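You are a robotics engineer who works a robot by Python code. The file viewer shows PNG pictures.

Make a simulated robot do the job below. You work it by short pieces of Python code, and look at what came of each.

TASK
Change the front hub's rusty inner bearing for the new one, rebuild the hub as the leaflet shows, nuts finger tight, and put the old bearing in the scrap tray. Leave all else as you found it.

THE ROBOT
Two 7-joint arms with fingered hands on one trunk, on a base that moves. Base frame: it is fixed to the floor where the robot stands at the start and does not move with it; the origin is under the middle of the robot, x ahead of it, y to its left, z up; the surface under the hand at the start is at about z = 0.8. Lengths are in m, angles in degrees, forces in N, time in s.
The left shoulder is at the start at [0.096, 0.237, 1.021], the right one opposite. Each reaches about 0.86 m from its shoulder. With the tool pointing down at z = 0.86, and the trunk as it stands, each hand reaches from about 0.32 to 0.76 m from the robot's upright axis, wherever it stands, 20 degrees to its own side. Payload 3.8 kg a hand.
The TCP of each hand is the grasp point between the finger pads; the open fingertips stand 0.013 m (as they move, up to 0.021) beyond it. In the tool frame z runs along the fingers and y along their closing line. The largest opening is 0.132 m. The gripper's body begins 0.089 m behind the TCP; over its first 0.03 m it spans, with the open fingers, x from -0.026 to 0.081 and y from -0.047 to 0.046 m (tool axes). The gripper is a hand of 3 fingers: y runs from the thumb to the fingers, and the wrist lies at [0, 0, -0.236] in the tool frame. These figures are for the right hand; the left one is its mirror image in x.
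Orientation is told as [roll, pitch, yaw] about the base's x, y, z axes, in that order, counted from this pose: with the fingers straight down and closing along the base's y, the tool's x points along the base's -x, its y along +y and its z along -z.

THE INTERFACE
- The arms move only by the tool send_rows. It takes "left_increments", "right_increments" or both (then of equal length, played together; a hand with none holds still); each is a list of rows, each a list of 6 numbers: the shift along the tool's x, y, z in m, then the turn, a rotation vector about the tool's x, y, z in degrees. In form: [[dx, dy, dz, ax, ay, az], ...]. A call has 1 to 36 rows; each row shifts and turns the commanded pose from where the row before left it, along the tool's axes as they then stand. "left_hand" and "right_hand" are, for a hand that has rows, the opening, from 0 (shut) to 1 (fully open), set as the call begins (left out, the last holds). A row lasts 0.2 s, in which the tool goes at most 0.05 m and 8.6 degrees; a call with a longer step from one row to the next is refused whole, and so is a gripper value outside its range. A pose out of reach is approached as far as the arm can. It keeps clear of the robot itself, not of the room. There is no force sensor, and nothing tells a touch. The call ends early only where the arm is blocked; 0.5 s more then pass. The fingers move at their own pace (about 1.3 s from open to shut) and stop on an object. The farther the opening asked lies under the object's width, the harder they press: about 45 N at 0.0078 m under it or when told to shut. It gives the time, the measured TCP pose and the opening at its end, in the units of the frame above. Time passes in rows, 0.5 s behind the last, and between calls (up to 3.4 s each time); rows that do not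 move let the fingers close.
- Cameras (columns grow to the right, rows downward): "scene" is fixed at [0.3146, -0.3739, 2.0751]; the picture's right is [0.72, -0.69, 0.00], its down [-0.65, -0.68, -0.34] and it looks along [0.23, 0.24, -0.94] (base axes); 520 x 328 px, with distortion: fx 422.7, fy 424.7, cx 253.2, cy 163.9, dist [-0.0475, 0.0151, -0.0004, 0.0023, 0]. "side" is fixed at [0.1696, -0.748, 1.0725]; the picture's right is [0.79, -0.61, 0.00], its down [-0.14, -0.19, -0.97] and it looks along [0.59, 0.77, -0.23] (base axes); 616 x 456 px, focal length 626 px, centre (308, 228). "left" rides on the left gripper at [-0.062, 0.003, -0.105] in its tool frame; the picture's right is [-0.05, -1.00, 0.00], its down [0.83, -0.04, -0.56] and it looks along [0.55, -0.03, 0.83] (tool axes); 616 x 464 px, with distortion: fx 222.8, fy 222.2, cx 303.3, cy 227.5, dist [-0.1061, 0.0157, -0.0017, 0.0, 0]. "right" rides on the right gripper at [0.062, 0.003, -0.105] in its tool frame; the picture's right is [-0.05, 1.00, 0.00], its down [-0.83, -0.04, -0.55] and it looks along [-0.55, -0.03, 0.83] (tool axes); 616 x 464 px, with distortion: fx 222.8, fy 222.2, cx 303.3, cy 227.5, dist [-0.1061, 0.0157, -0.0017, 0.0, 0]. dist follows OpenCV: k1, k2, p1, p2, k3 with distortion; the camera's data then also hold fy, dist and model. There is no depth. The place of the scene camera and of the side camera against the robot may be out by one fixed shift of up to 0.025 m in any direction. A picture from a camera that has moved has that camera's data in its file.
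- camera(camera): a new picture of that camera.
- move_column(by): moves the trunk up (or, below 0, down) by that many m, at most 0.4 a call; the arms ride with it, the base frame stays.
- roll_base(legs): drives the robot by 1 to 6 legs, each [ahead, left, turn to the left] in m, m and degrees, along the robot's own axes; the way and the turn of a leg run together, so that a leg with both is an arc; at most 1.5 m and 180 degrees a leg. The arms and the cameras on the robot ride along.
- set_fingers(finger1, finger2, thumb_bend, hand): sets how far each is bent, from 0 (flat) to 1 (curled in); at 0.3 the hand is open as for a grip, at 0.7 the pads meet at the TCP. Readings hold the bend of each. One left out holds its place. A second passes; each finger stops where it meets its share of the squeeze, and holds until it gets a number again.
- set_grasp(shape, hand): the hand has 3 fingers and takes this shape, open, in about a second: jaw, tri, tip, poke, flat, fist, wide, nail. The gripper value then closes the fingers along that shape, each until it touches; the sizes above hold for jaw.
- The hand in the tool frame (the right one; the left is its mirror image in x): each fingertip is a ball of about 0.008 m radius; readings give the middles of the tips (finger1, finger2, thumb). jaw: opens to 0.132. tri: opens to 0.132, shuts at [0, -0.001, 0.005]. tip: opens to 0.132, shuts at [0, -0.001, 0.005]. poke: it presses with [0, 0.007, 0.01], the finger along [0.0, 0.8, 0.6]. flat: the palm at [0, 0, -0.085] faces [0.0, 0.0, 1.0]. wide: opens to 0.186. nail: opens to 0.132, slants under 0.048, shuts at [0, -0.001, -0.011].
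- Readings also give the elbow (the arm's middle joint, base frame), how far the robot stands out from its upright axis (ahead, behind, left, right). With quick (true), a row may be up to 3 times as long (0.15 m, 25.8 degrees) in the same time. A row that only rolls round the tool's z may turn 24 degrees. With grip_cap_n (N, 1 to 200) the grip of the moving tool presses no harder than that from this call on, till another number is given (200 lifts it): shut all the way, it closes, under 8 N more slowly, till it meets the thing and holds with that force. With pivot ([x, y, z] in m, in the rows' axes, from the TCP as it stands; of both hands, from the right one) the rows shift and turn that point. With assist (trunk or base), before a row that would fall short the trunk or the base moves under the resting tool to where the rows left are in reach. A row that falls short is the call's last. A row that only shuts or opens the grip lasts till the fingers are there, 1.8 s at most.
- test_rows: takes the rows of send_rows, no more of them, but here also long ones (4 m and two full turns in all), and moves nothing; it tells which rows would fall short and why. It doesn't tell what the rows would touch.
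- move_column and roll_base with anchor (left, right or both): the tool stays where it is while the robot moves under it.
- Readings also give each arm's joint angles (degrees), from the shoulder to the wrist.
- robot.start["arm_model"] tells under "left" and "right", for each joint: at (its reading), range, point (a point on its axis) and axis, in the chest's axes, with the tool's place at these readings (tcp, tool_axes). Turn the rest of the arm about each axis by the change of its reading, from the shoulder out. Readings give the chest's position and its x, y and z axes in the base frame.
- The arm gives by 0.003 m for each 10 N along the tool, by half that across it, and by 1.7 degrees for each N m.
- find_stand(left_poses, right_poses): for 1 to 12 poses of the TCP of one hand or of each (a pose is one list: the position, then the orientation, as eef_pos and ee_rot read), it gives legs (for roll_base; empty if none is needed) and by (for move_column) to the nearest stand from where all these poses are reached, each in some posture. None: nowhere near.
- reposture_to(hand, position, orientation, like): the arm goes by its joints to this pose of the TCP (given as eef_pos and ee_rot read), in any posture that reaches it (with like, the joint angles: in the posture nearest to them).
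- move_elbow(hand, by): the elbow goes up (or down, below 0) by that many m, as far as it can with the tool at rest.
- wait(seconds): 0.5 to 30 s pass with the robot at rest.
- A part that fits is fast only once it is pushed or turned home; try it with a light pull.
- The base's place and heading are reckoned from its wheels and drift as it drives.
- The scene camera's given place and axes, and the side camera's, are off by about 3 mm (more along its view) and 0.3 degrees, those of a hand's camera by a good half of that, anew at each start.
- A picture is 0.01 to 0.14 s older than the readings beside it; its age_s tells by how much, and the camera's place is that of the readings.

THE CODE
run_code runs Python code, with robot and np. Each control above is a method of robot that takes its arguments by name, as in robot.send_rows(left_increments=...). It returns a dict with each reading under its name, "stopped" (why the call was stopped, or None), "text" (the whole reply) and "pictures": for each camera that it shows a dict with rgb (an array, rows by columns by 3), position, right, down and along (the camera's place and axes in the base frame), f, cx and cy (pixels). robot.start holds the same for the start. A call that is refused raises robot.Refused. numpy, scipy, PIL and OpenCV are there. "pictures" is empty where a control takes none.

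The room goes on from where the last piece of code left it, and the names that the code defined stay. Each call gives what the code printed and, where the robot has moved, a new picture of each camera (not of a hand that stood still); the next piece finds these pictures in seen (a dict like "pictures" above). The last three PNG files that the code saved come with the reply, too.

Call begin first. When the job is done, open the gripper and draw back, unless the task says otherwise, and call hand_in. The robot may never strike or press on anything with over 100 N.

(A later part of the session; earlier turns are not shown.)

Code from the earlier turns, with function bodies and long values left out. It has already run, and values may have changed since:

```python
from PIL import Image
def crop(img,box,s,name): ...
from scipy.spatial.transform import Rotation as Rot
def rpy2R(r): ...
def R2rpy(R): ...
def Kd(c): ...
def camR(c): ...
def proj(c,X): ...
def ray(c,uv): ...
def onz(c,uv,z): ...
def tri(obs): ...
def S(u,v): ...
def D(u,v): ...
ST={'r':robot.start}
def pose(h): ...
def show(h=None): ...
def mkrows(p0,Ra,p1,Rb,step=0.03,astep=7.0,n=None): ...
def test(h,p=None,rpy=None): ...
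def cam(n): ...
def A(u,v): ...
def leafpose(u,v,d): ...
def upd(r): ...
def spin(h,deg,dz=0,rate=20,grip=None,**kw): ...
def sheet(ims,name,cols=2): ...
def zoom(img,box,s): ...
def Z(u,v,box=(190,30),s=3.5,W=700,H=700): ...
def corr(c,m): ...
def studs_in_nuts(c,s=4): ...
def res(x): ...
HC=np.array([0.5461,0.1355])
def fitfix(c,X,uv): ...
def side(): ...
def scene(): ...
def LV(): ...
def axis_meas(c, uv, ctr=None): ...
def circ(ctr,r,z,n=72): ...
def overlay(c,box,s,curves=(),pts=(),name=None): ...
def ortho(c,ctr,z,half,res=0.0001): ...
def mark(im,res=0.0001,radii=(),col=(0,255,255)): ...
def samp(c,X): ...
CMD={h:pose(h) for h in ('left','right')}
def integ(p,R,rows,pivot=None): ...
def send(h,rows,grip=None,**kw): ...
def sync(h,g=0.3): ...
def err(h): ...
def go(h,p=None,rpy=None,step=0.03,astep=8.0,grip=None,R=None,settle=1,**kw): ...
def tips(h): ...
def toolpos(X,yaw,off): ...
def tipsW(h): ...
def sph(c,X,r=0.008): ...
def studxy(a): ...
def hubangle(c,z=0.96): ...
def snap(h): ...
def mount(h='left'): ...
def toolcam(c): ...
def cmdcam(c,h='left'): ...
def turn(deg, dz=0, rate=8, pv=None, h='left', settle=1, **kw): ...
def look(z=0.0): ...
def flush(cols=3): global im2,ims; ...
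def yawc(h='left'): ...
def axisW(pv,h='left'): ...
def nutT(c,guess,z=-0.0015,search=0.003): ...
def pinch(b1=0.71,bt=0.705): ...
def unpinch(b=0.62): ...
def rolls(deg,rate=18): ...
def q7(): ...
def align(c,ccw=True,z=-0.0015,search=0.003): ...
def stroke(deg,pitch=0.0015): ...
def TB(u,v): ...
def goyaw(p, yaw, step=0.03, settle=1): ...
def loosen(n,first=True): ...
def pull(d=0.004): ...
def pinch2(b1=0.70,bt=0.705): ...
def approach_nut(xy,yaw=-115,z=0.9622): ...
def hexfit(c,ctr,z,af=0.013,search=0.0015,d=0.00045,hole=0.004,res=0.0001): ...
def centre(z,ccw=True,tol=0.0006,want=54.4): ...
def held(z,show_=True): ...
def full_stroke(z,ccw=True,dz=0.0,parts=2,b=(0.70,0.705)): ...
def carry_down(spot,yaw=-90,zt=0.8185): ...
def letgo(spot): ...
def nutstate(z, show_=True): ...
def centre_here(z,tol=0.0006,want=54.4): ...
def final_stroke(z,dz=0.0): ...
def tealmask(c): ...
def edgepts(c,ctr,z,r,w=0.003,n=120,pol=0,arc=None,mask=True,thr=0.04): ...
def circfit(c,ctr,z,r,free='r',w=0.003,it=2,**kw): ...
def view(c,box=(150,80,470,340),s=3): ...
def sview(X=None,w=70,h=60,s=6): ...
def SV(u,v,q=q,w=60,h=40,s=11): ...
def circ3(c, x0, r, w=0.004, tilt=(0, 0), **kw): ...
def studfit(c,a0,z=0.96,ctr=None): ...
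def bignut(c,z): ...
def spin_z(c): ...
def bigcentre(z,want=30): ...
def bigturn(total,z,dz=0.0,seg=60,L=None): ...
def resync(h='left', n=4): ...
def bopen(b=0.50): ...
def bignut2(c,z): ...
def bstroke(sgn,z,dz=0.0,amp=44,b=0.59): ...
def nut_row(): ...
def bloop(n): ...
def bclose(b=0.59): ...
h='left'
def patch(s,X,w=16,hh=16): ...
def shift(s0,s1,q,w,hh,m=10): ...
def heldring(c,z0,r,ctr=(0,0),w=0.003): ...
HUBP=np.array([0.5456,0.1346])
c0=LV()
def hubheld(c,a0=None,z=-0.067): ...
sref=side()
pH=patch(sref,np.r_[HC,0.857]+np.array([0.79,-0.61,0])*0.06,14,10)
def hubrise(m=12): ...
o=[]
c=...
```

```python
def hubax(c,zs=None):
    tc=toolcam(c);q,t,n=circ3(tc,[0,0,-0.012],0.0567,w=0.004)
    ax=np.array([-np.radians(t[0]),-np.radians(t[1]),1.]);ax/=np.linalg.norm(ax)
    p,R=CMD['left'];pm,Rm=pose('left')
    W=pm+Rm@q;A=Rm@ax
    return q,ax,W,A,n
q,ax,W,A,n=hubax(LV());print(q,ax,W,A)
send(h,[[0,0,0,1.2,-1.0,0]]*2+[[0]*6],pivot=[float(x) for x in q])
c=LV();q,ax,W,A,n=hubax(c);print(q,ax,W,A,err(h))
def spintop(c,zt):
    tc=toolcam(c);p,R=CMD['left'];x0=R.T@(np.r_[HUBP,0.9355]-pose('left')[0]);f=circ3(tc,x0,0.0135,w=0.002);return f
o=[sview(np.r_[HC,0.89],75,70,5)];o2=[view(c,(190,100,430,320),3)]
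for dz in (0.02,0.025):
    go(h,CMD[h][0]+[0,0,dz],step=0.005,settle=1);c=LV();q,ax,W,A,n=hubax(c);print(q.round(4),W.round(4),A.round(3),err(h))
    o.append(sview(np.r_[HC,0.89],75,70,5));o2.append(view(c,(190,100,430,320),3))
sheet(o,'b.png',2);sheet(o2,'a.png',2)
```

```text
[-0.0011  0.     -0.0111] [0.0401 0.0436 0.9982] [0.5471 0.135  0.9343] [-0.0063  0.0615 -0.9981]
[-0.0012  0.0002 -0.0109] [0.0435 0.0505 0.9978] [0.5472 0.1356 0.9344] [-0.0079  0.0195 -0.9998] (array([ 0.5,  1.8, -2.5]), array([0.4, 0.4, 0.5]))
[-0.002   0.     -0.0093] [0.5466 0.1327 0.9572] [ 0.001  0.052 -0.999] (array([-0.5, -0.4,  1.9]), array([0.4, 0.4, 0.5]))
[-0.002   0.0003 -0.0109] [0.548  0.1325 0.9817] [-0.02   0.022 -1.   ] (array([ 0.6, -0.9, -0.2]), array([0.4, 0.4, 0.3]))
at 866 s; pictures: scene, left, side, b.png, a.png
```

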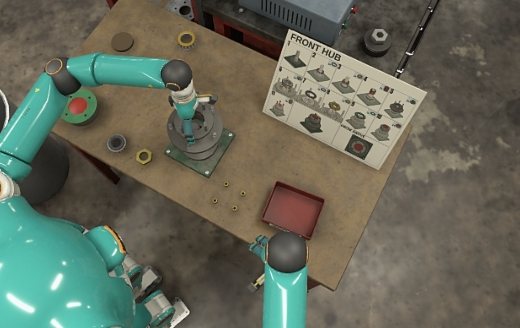

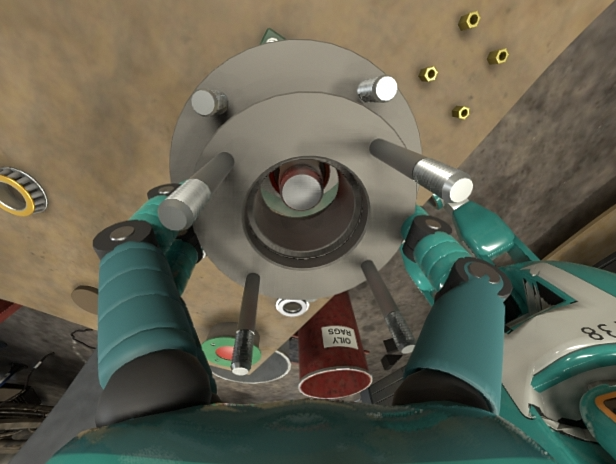

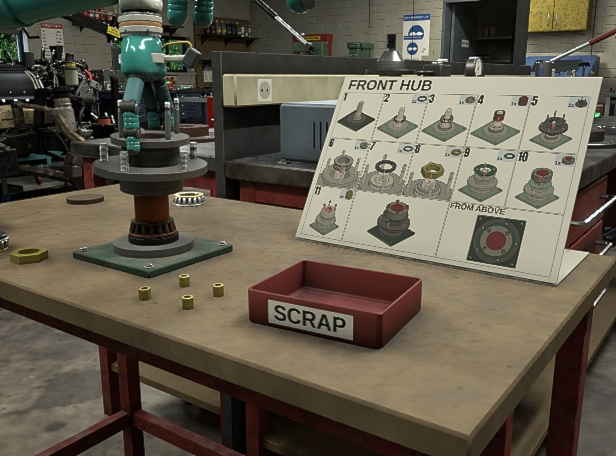

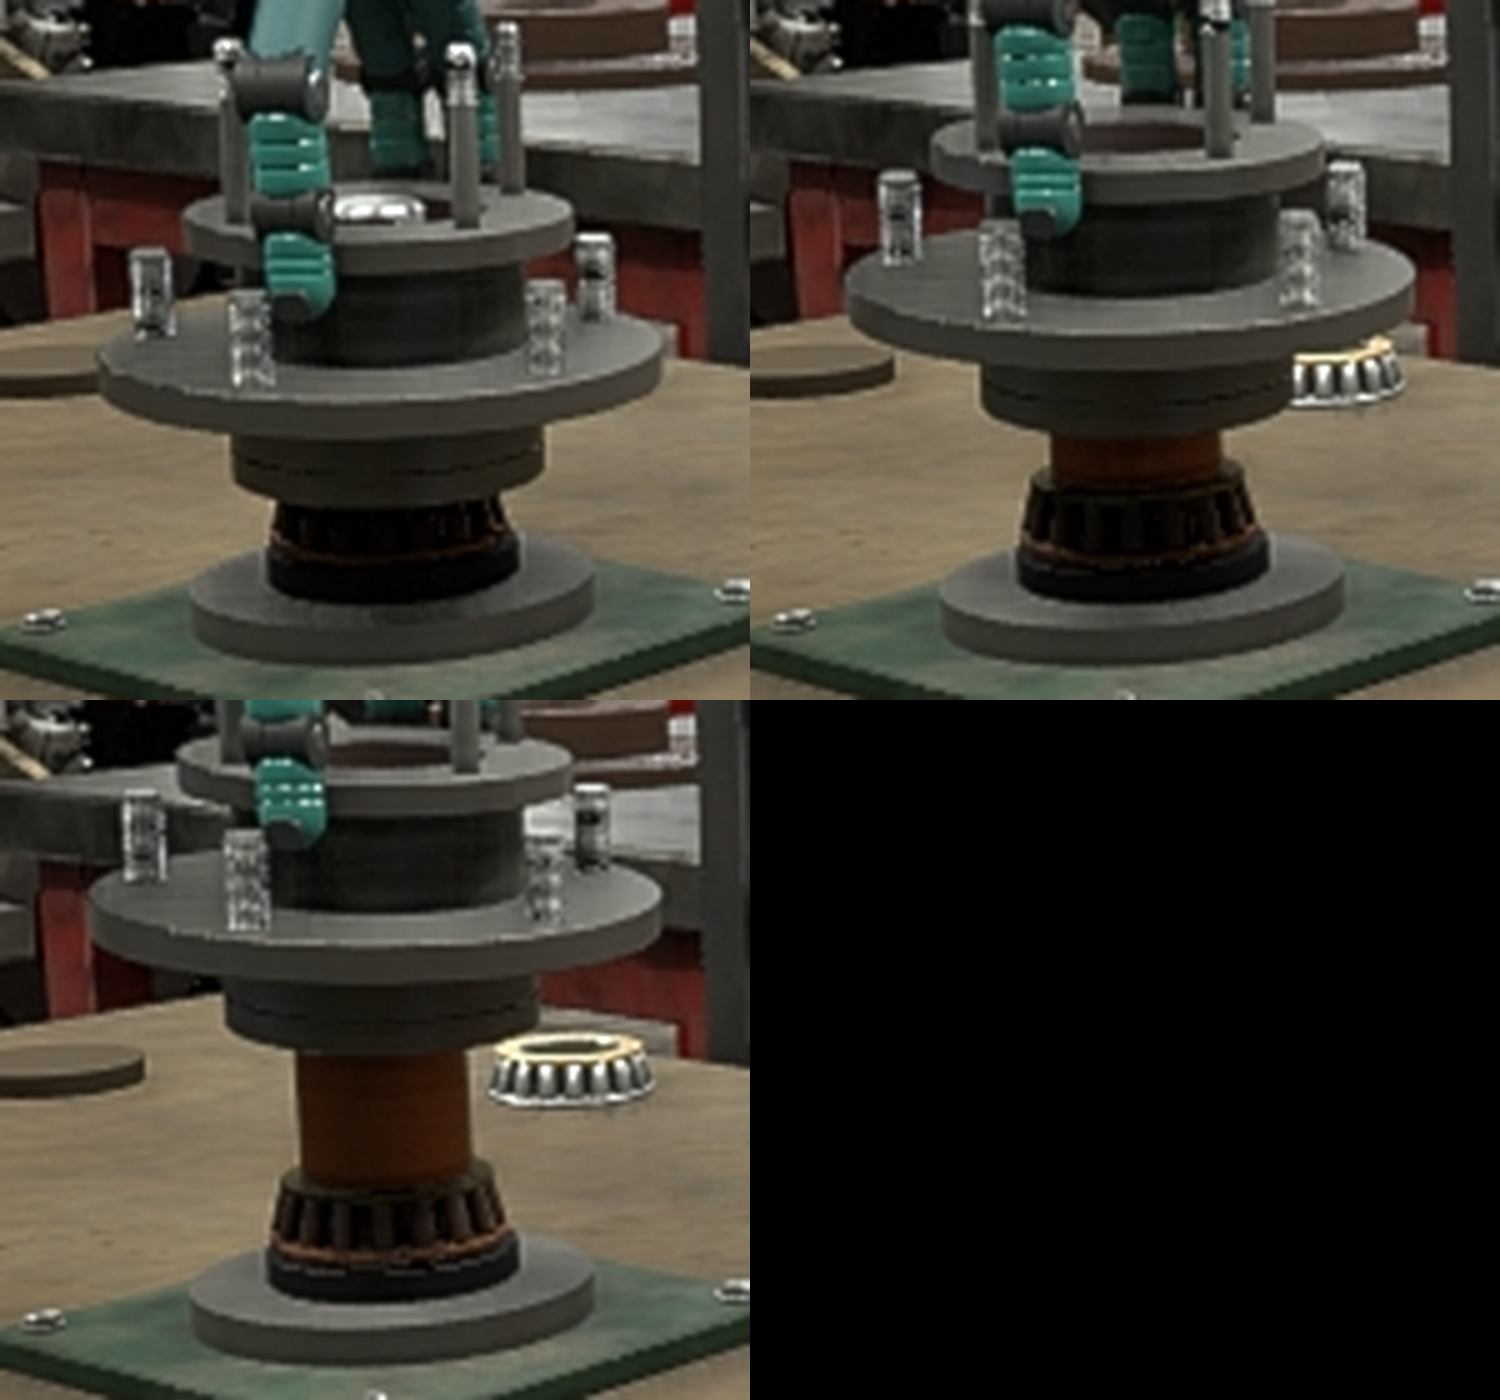

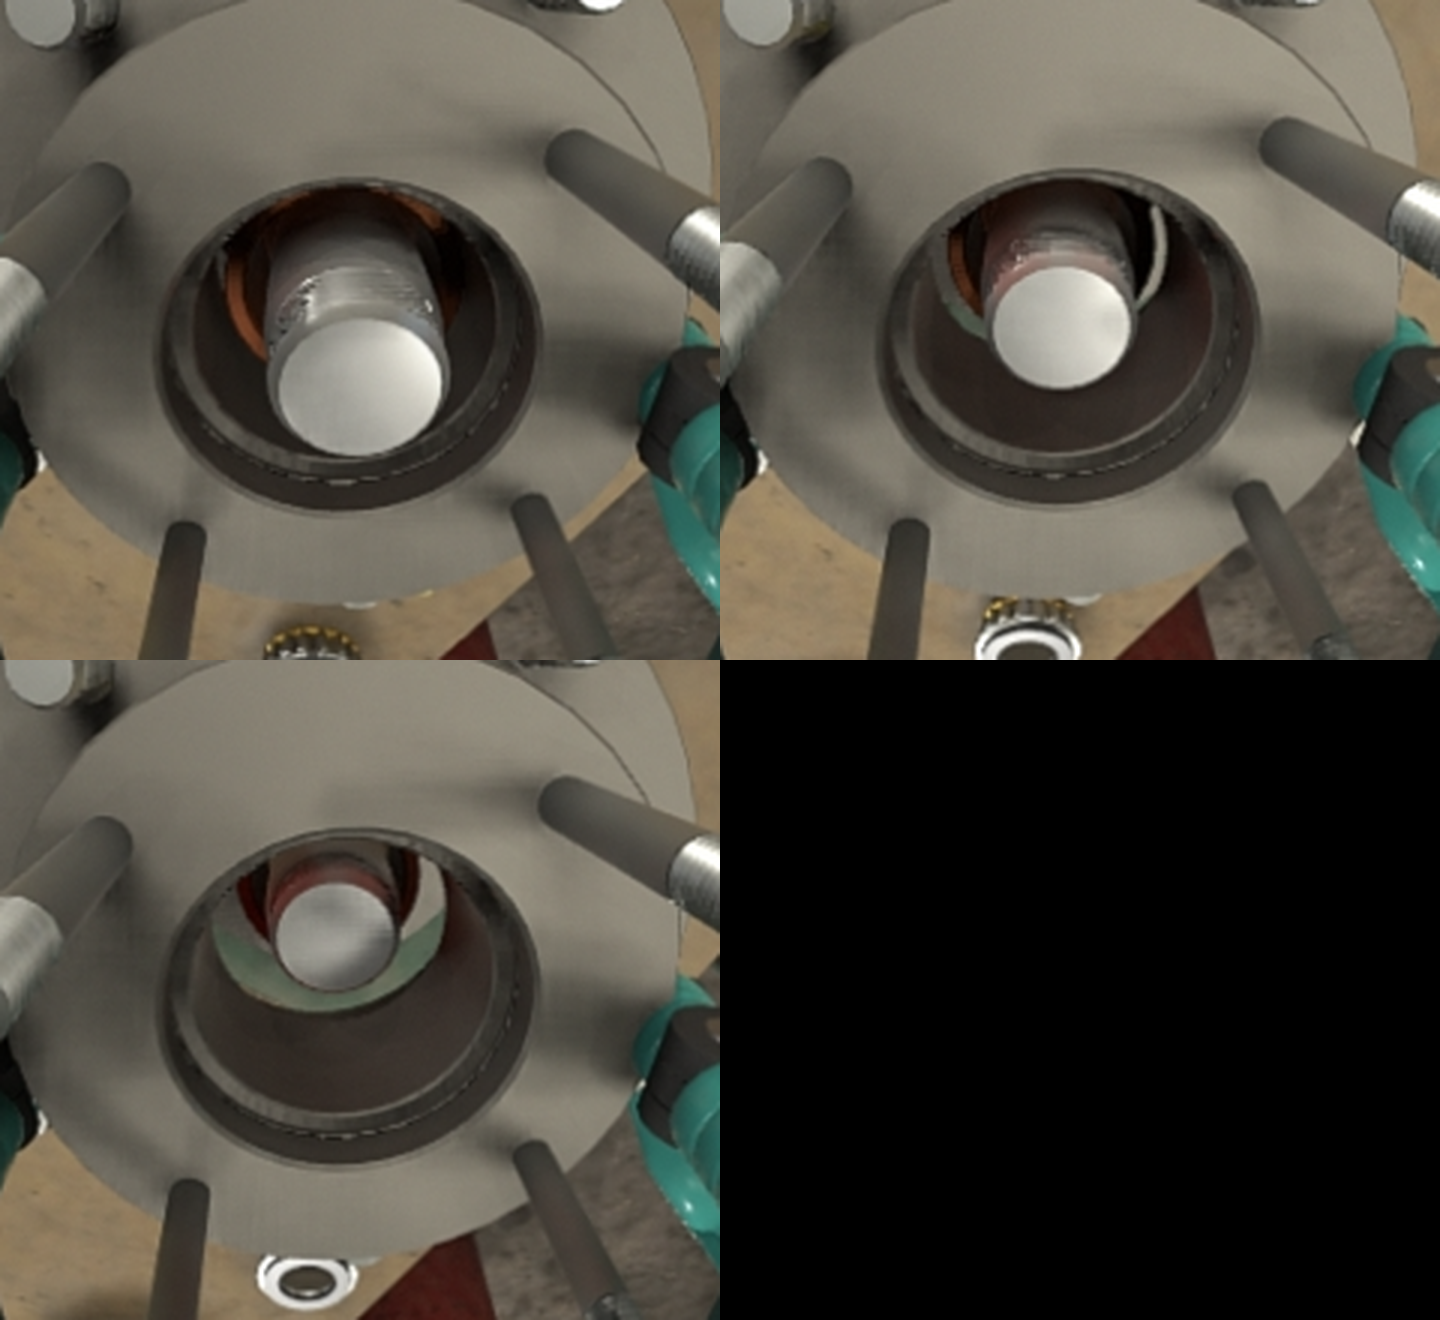

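```python
go(h,CMD[h][0]+[0,0,0.065],step=0.008,settle=0)
c=LV();q,ax,W,A,n=hubax(c);print(q.round(4),W.round(4),A.round(3),err(h),n)
HB=TB(0.60,0.21)
assert W[2]-0.083>0.95
p,R=CMD[h];Rn=Rot.from_euler('z',73,degrees=True).as_matrix()@R
go(h,[*(p[:2]*0.3+HB*0.7),p[2]],R=Rot.from_euler('z',50,degrees=True).as_matrix()@R,step=0.02,astep=6,settle=0)
go(h,[*HB,p[2]-0.02],R=Rn,step=0.02,astep=6,settle=0)
go(h,[*HB,0.92],step=0.02,settle=0);go(h,[*HB,0.887],step=0.008,settle=1)
c=LV();q,ax,W,A,n=hubax(c);print(q.round(4),W.round(4),A.round(3),err(h),n);show(h)
Image.fromarray(sview(np.r_[HB,0.85],60,60,8)).save('b.png')
```

```text
[-0.0021  0.0001 -0.0093] [0.5477 0.1332 1.0454] [-0.01   0.06  -0.998] (array([0.4, 0.2, 0.1]), array([0.3, 0.5, 0.5])) 98
[ 0.0015 -0.0024 -0.0139] [0.5109 0.3762 0.9012] [ 0.079  0.062 -0.995] (array([0.6, 0.8, 0.3]), array([ 0. , -0. ,  0.3])) 29
left [0.5117, 0.3788, 0.8873] [-2.4, -2.0, 29.3] w 0.0656 jaw bend [0.5, 0.5, 0.5] q [76.2, 80.1, -62.6, 93.3, -89.2, 79.9, -29.5] elb [0.2318, 0.5077, 1.16]
at 876 s; pictures: scene, left, side, b.png
```

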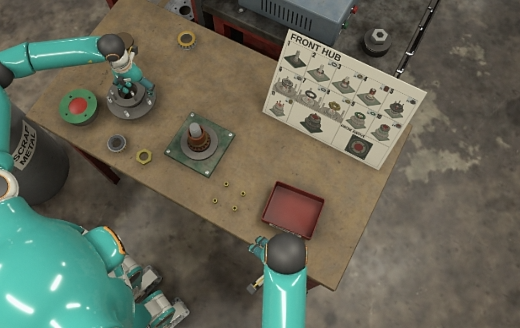

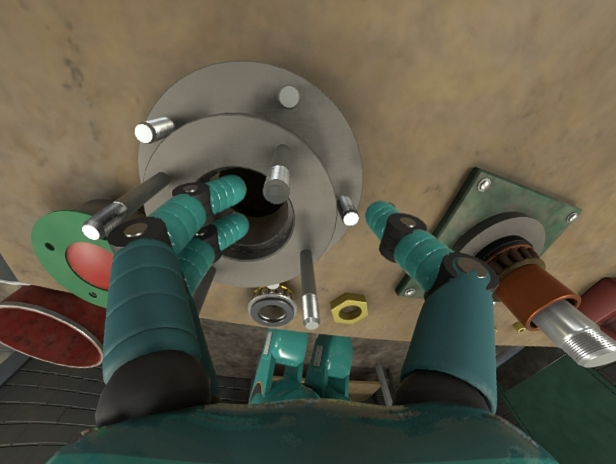

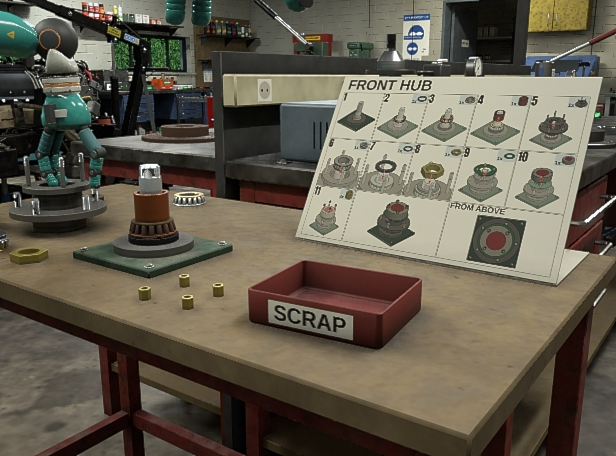

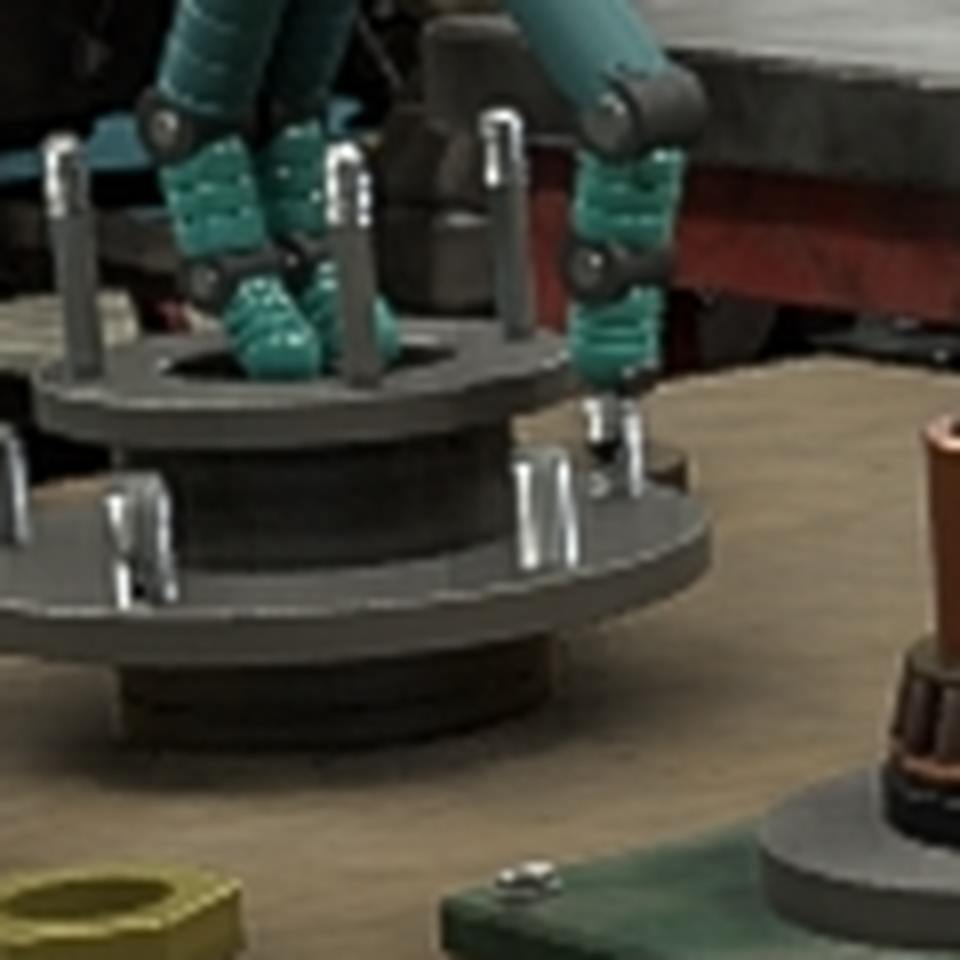

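```python
go(h,CMD[h][0]+[0,0,0.10],step=0.012,settle=0)
go(h,[HB[0]-0.016,HB[1]+0.029,0.99],[0,0,29],step=0.02,settle=2,grip=1.0)
c=LV();cc=cmdcam(c);print(err(h))
Image.fromarray(view(c,(100,40,510,360),2.5)).save('a.png')
Image.fromarray(mark(ortho(cc,[HB[0]-0.016,HB[1]+0.029],0.8795,0.1,0.0002),0.0002,(0.0567,))).save('b.png')
sc=scene();Image.fromarray(zoom(sc['rgb'],(30,10,350,260),4)).save('c.png')
```

```text
(array([ 0.8, -0.3,  0.6]), array([-0.1,  0. ,  0.2]))
at 880 s; pictures: scene, left, side, a.png, b.png, c.png
```

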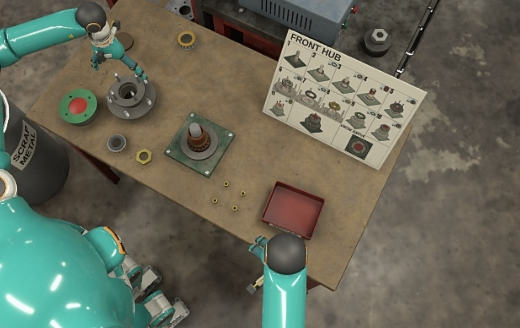

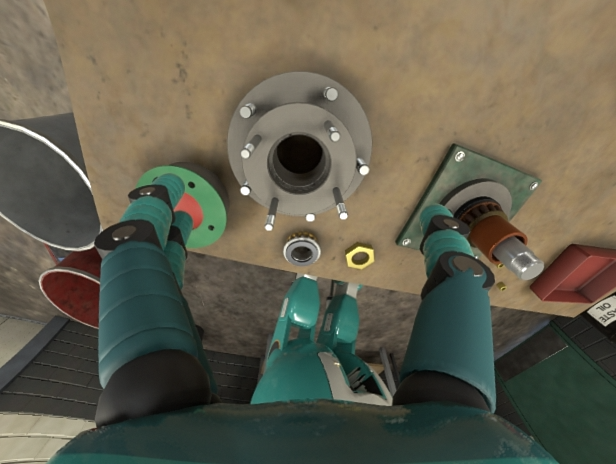

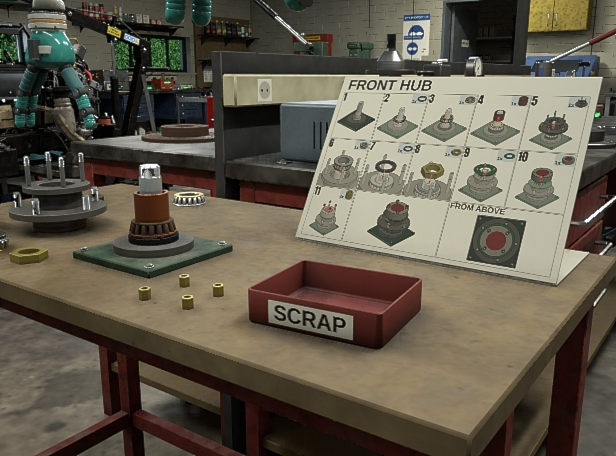

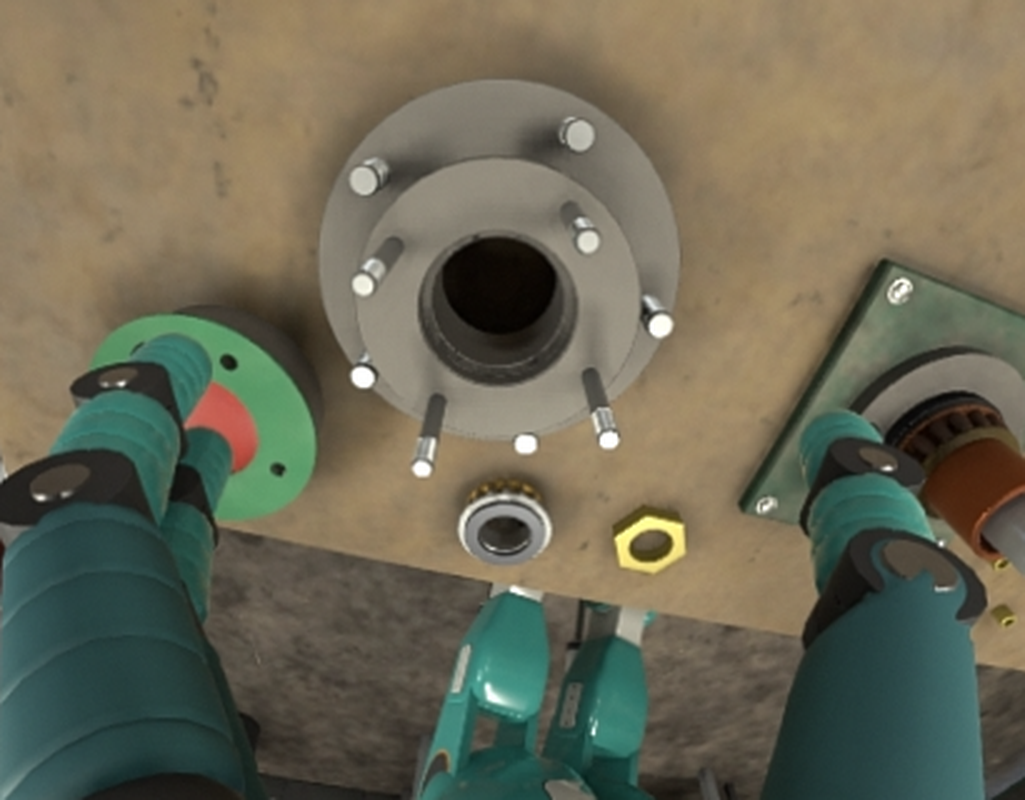

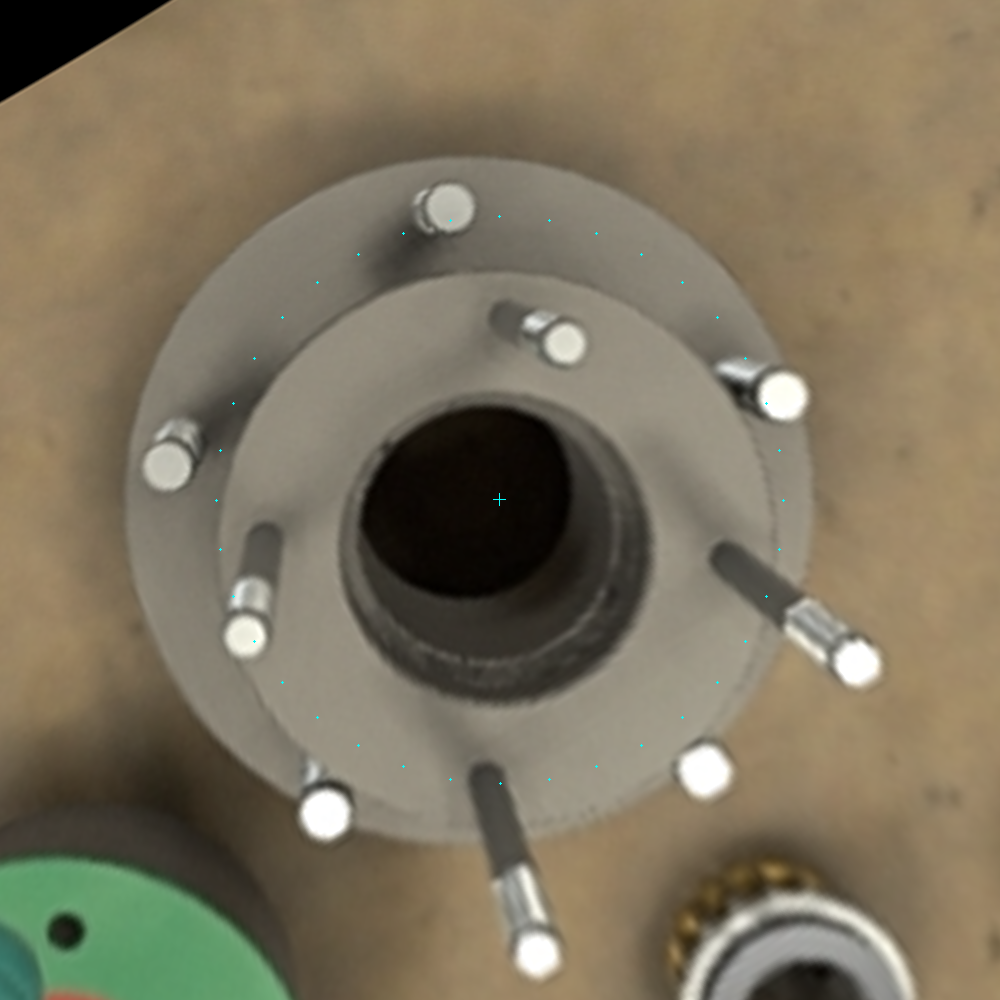

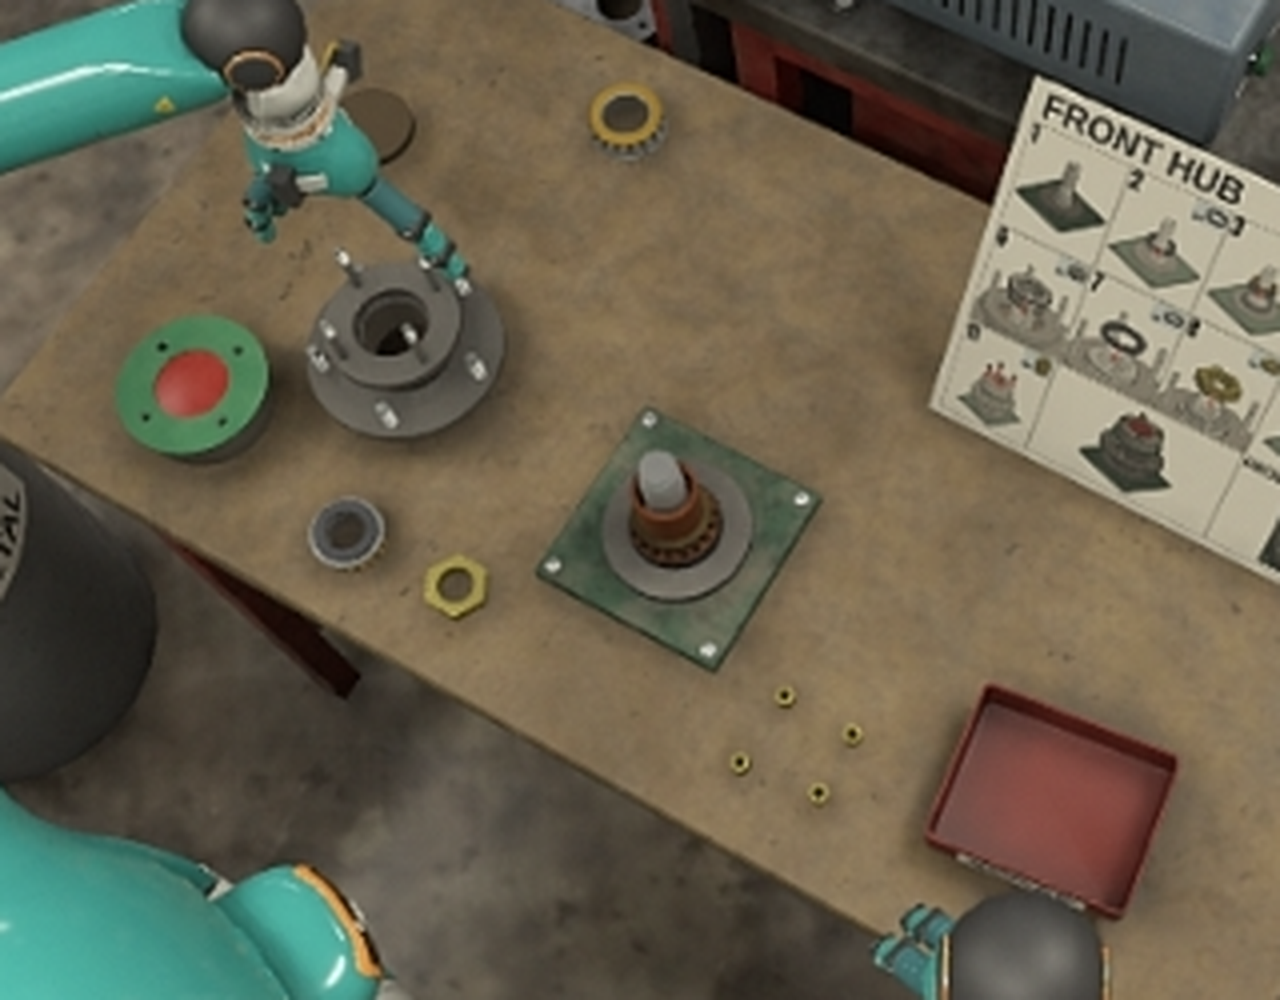

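```python
f=circ3(cc,[0.485,0.407,0.8795],0.0567,w=0.004);print('hub on table',f)
HB=f[0][:2].copy();print(studfit(cc,-2,z=f[0][2]+0.054,ctr=HB))
go(h,[0.51,0.33,1.01],step=0.04,settle=0);goyaw([HUBP[0],HUBP[1],1.0],51,step=0.04,settle=0)
go(h,[HUBP[0],HUBP[1],0.955],step=0.02,settle=2,grip=0.75)
c=LV();cc=cmdcam(c);print(err(h))
print('spindle',circfit(cc,HUBP,0.9355,0.0135,free='r',w=0.0012),'spacer',circfit(cc,HUBP,0.894,0.026,free='r',w=0.002))
Image.fromarray(view(c,(200,80,410,280),5)).save('a.png')
s=side();box=(105,155,215,270)
Image.fromarray(overlay(s,box,9,[],[])).save('b.png')
```

```text
hub on table (array([0.4839, 0.4072, 0.8749]), array([-3.5, -2.9]), 93)
(array([0.4839, 0.4072]), array([-2.8, -2.1, -2.6, -2.5]), array([0.047 , 0.0469, 0.0467, 0.0468]))
(array([-0.1, -1.5,  0.8]), array([-0. ,  0.1,  0.1]))
spindle (array([0.5462, 0.1359, 0.9355, 0.0134]), 120) spacer (array([0.5468, 0.1362, 0.894 , 0.0258]), 64)
at 885 s; pictures: scene, left, side, a.png, b.png
```

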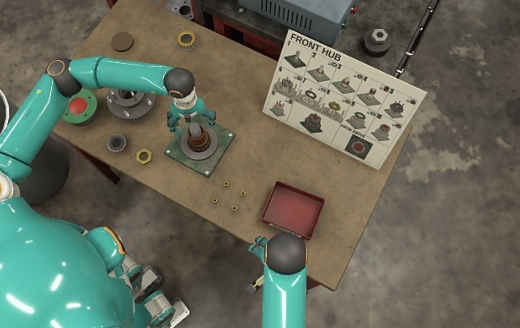

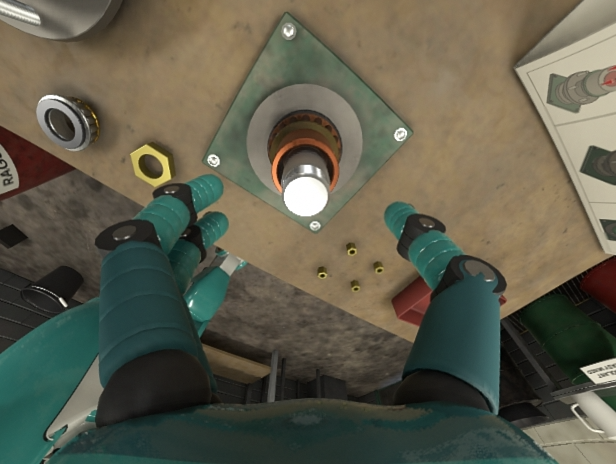

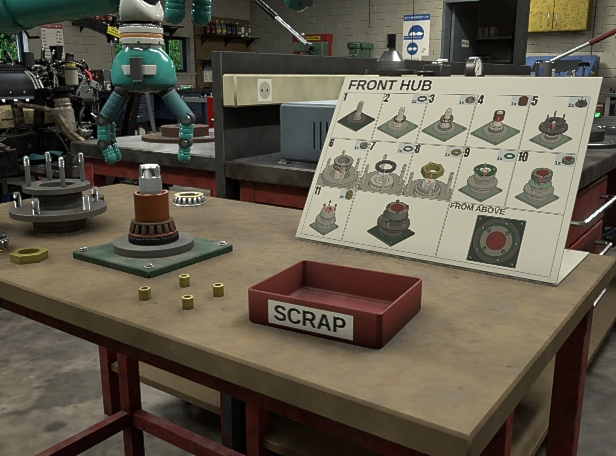

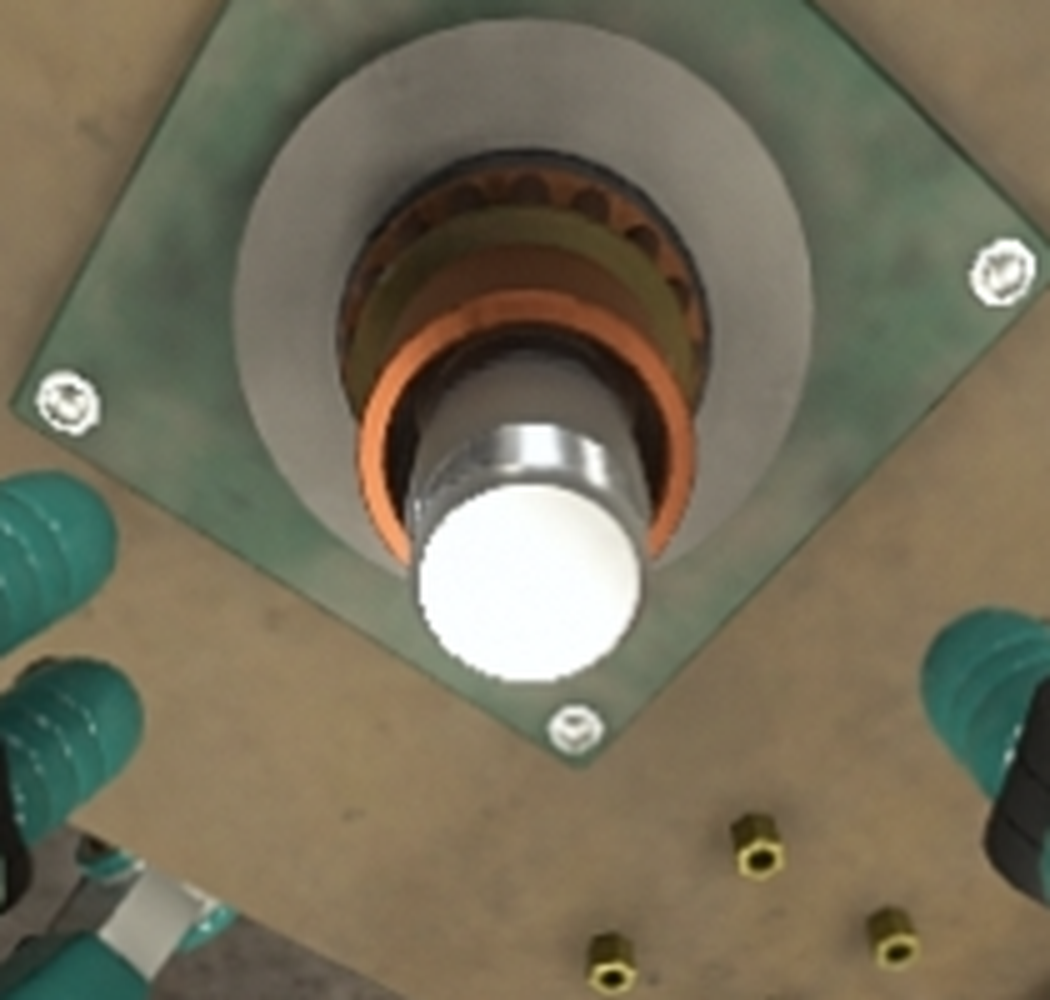

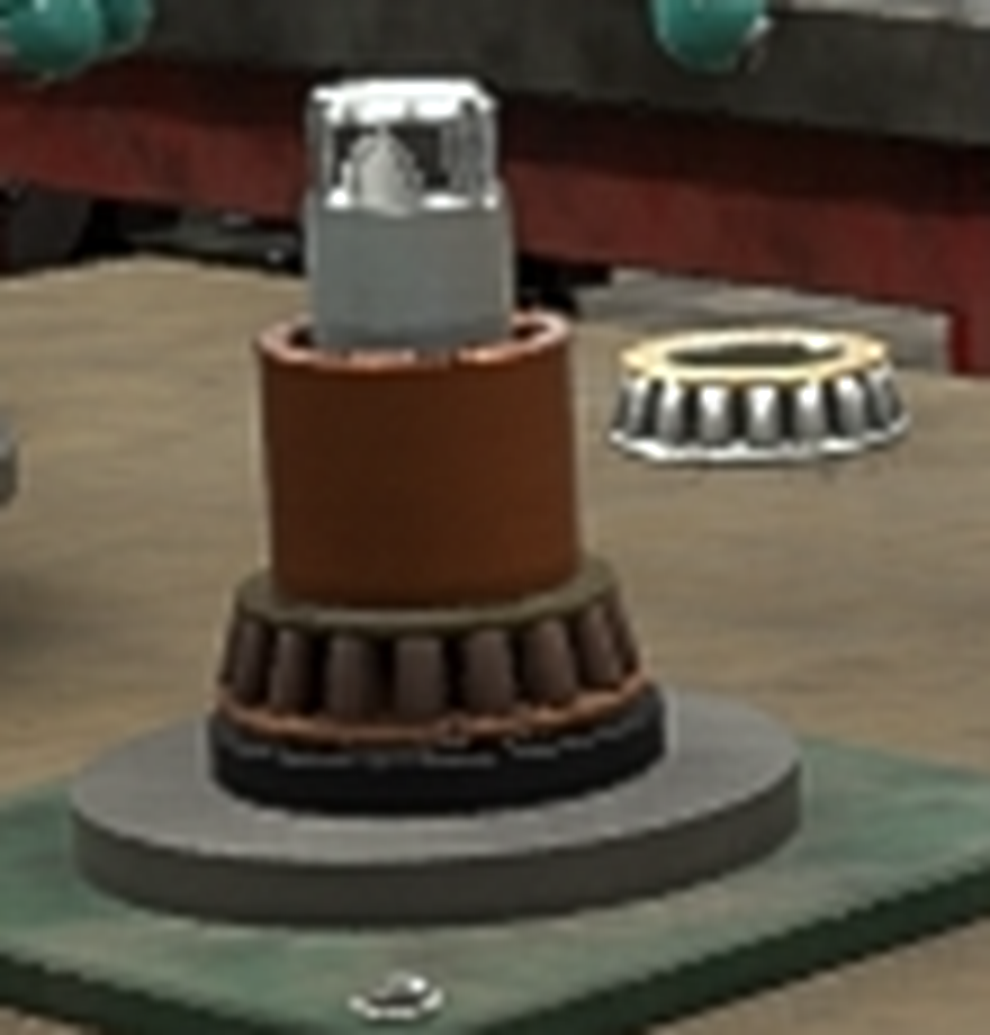

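```python
def pm(x,y,box=box,s_=9): return np.array([box[0]+(x+.5)/s_-.5,box[1]+(y+.5)/s_-.5])
for nm,a,b in [('spacer top',(257,347),(572,328)),('spacer bot',(273,580),(580,565)),('brg top',(240,595),(615,570)),('brg rib',(215,708),(652,680)),('seal top',(210,722),(662,695)),('seal bot',(213,768),(665,740)),('flange',(72,800),(800,757)),('shoulder',(307,205),(510,195)),('top',(315,93),(490,88))]:
    print(nm,axis_meas(s,pm(*a)),axis_meas(s,pm(*b)))
SP=np.array([0.5462,0.1357])
go(h,[*SP,0.90],step=0.02,settle=0,grip=0.56);go(h,[*SP,0.878],step=0.01,settle=1)
send(h,[[0]*6]*4,grip=0.30,grip_cap_n=15);print(tips(h).tolist(),ST['r']['left_grip_width'],err(h))
c0=LV();print(heldring(c0,-0.016,0.026,w=0.002))
go(h,[*SP,0.89],step=0.003,settle=1);c=LV();print(heldring(c,-0.016,0.026,w=0.002),err(h))
Image.fromarray(view(c,(190,110,420,320),4)).save('a.png');Image.fromarray(sview(np.r_[HC,0.88],60,60,8)).save('b.png')
```

```text
spacer top (-0.026, 0.8953) (0.026, 0.8964)
spacer bot (-0.0258, 0.855) (0.0254, 0.8549)
brg top (-0.0313, 0.8526) (0.0312, 0.8537)
brg rib (-0.0367, 0.8331) (0.0366, 0.8339)
seal top (-0.0376, 0.8307) (0.0382, 0.8311)
seal bot (-0.0376, 0.8226) (0.0383, 0.823)
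flange (-0.061, 0.8184) (0.0614, 0.8185)
shoulder (-0.0164, 0.9191) (0.0169, 0.9196)
top (-0.014, 0.9379) (0.0145, 0.9379)
[[-0.0124, 0.0293, 0.0052], [0.0117, 0.0288, 0.005], [-0.0002, -0.0318, 0.004]] 0.0438 (array([ 0.4, -0.3, -1.1]), array([-0. ,  0.1,  0.1]))
(array([ -0.7,  -2.4, -18.2]), array([ 2.7, -5.5]), 44)
(array([ -2.7,  -3.8, -20.2]), array([  3.6, -13.2]), 46) (array([ 0.4,  1.3, -0. ]), array([-0. ,  0.1,  0.2]))
at 891 s; pictures: scene, left, side, a.png, b.png
```

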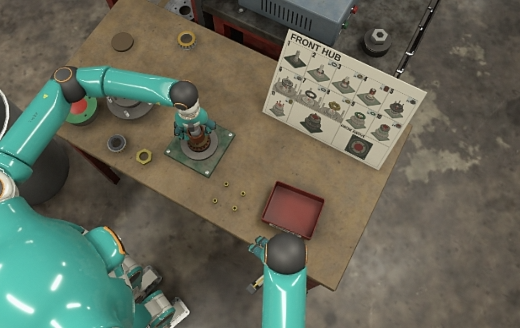

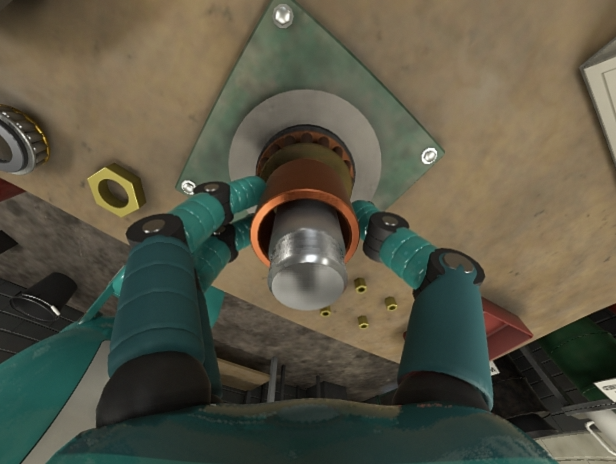

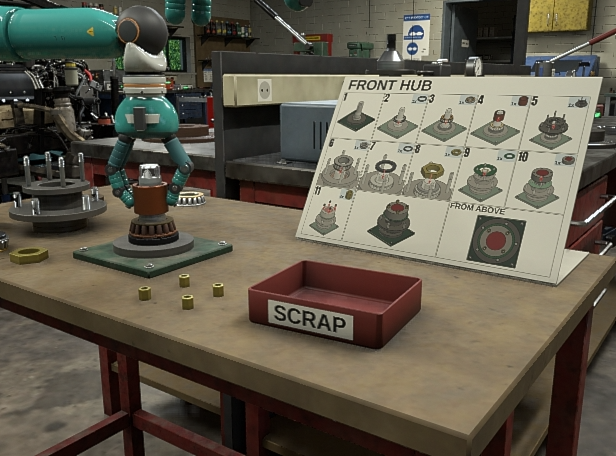

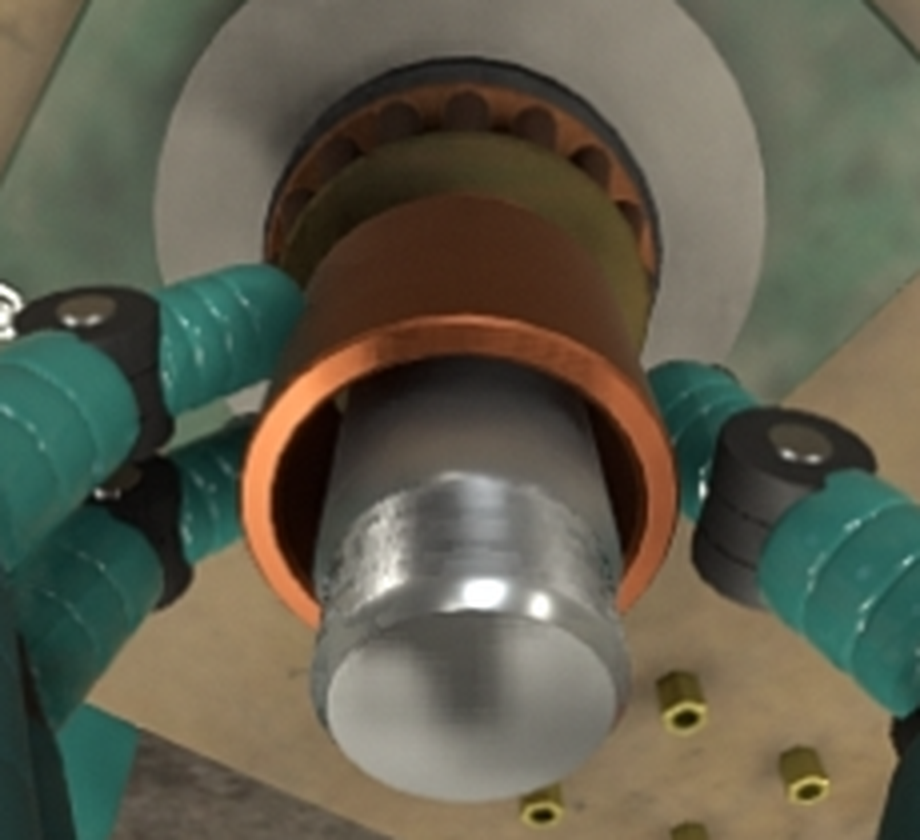

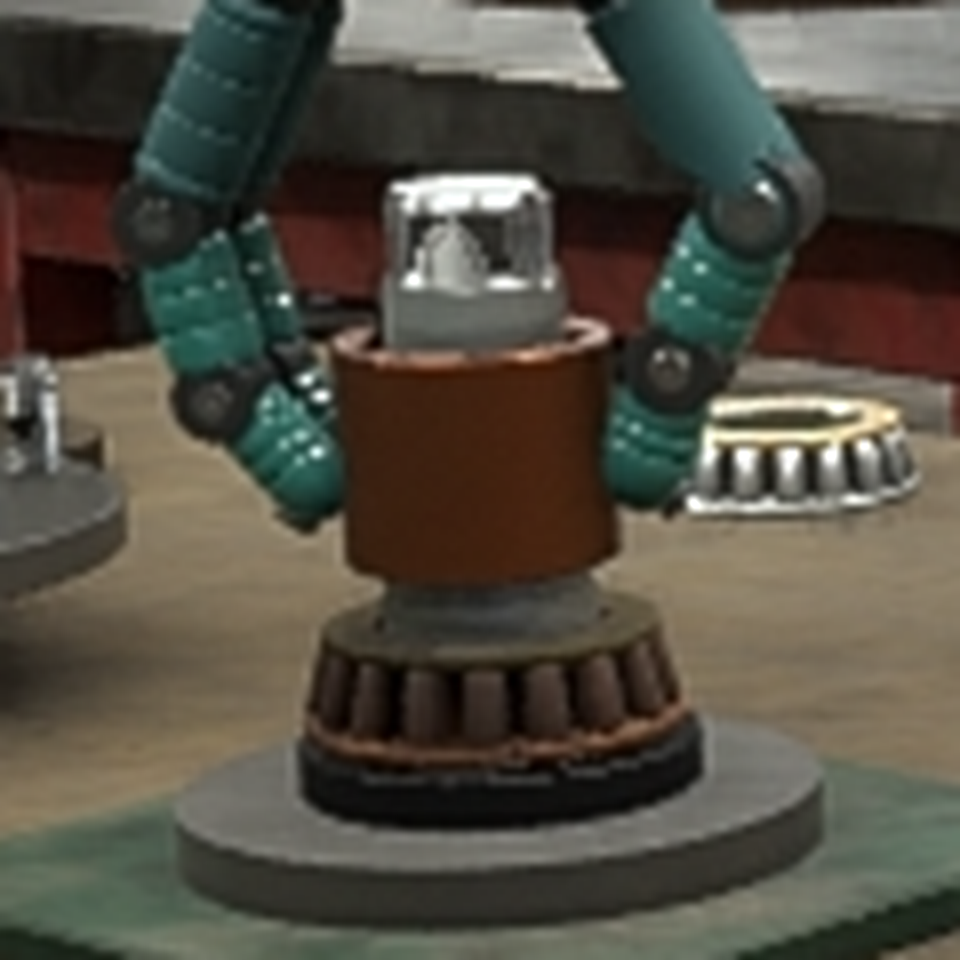

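```python
go(h,[*SP,0.93],step=0.008,settle=0);go(h,[*SP,0.985],step=0.014,settle=0)
o=[sview(np.r_[HC,0.95],50,50,5)];c=LV();print(ST['r']['left_grip_width']);o2=[view(c,(190,110,420,320),3)]
SPC=TB(0.42,-0.03)
go(h,[*SPC,0.975],[0,0,17],step=0.03,settle=0);go(h,[*SPC,0.85],step=0.03,settle=0);go(h,[*SPC,0.829],step=0.007,settle=1)
c=LV();print(heldring(c,-0.0165,0.026,w=0.0015),err(h),ST['r']['left_grip_width']);o2.append(view(c,(190,110,420,320),3));o.append(sview(np.r_[SPC,0.83],40,40,6.25))
go(h,[*SPC,0.8235],step=0.002,settle=1);print(err(h));o.append(sview(np.r_[SPC,0.83],40,40,6.25))
sheet(o,'b.png',3);sheet(o2,'a.png',2)
```

```text
0.0436
(array([  0.1,  -2. , -15.7]), array([ 1.5, -5.2]), 58) (array([ 1.5, -0.3,  2.7]), array([ 0.2, -0. ,  0.2])) 0.0434
(array([ 1.2, -0.6,  2.4]), array([ 0.2, -0. ,  0.2]))
at 898 s; pictures: scene, left, side, b.png, a.png
```

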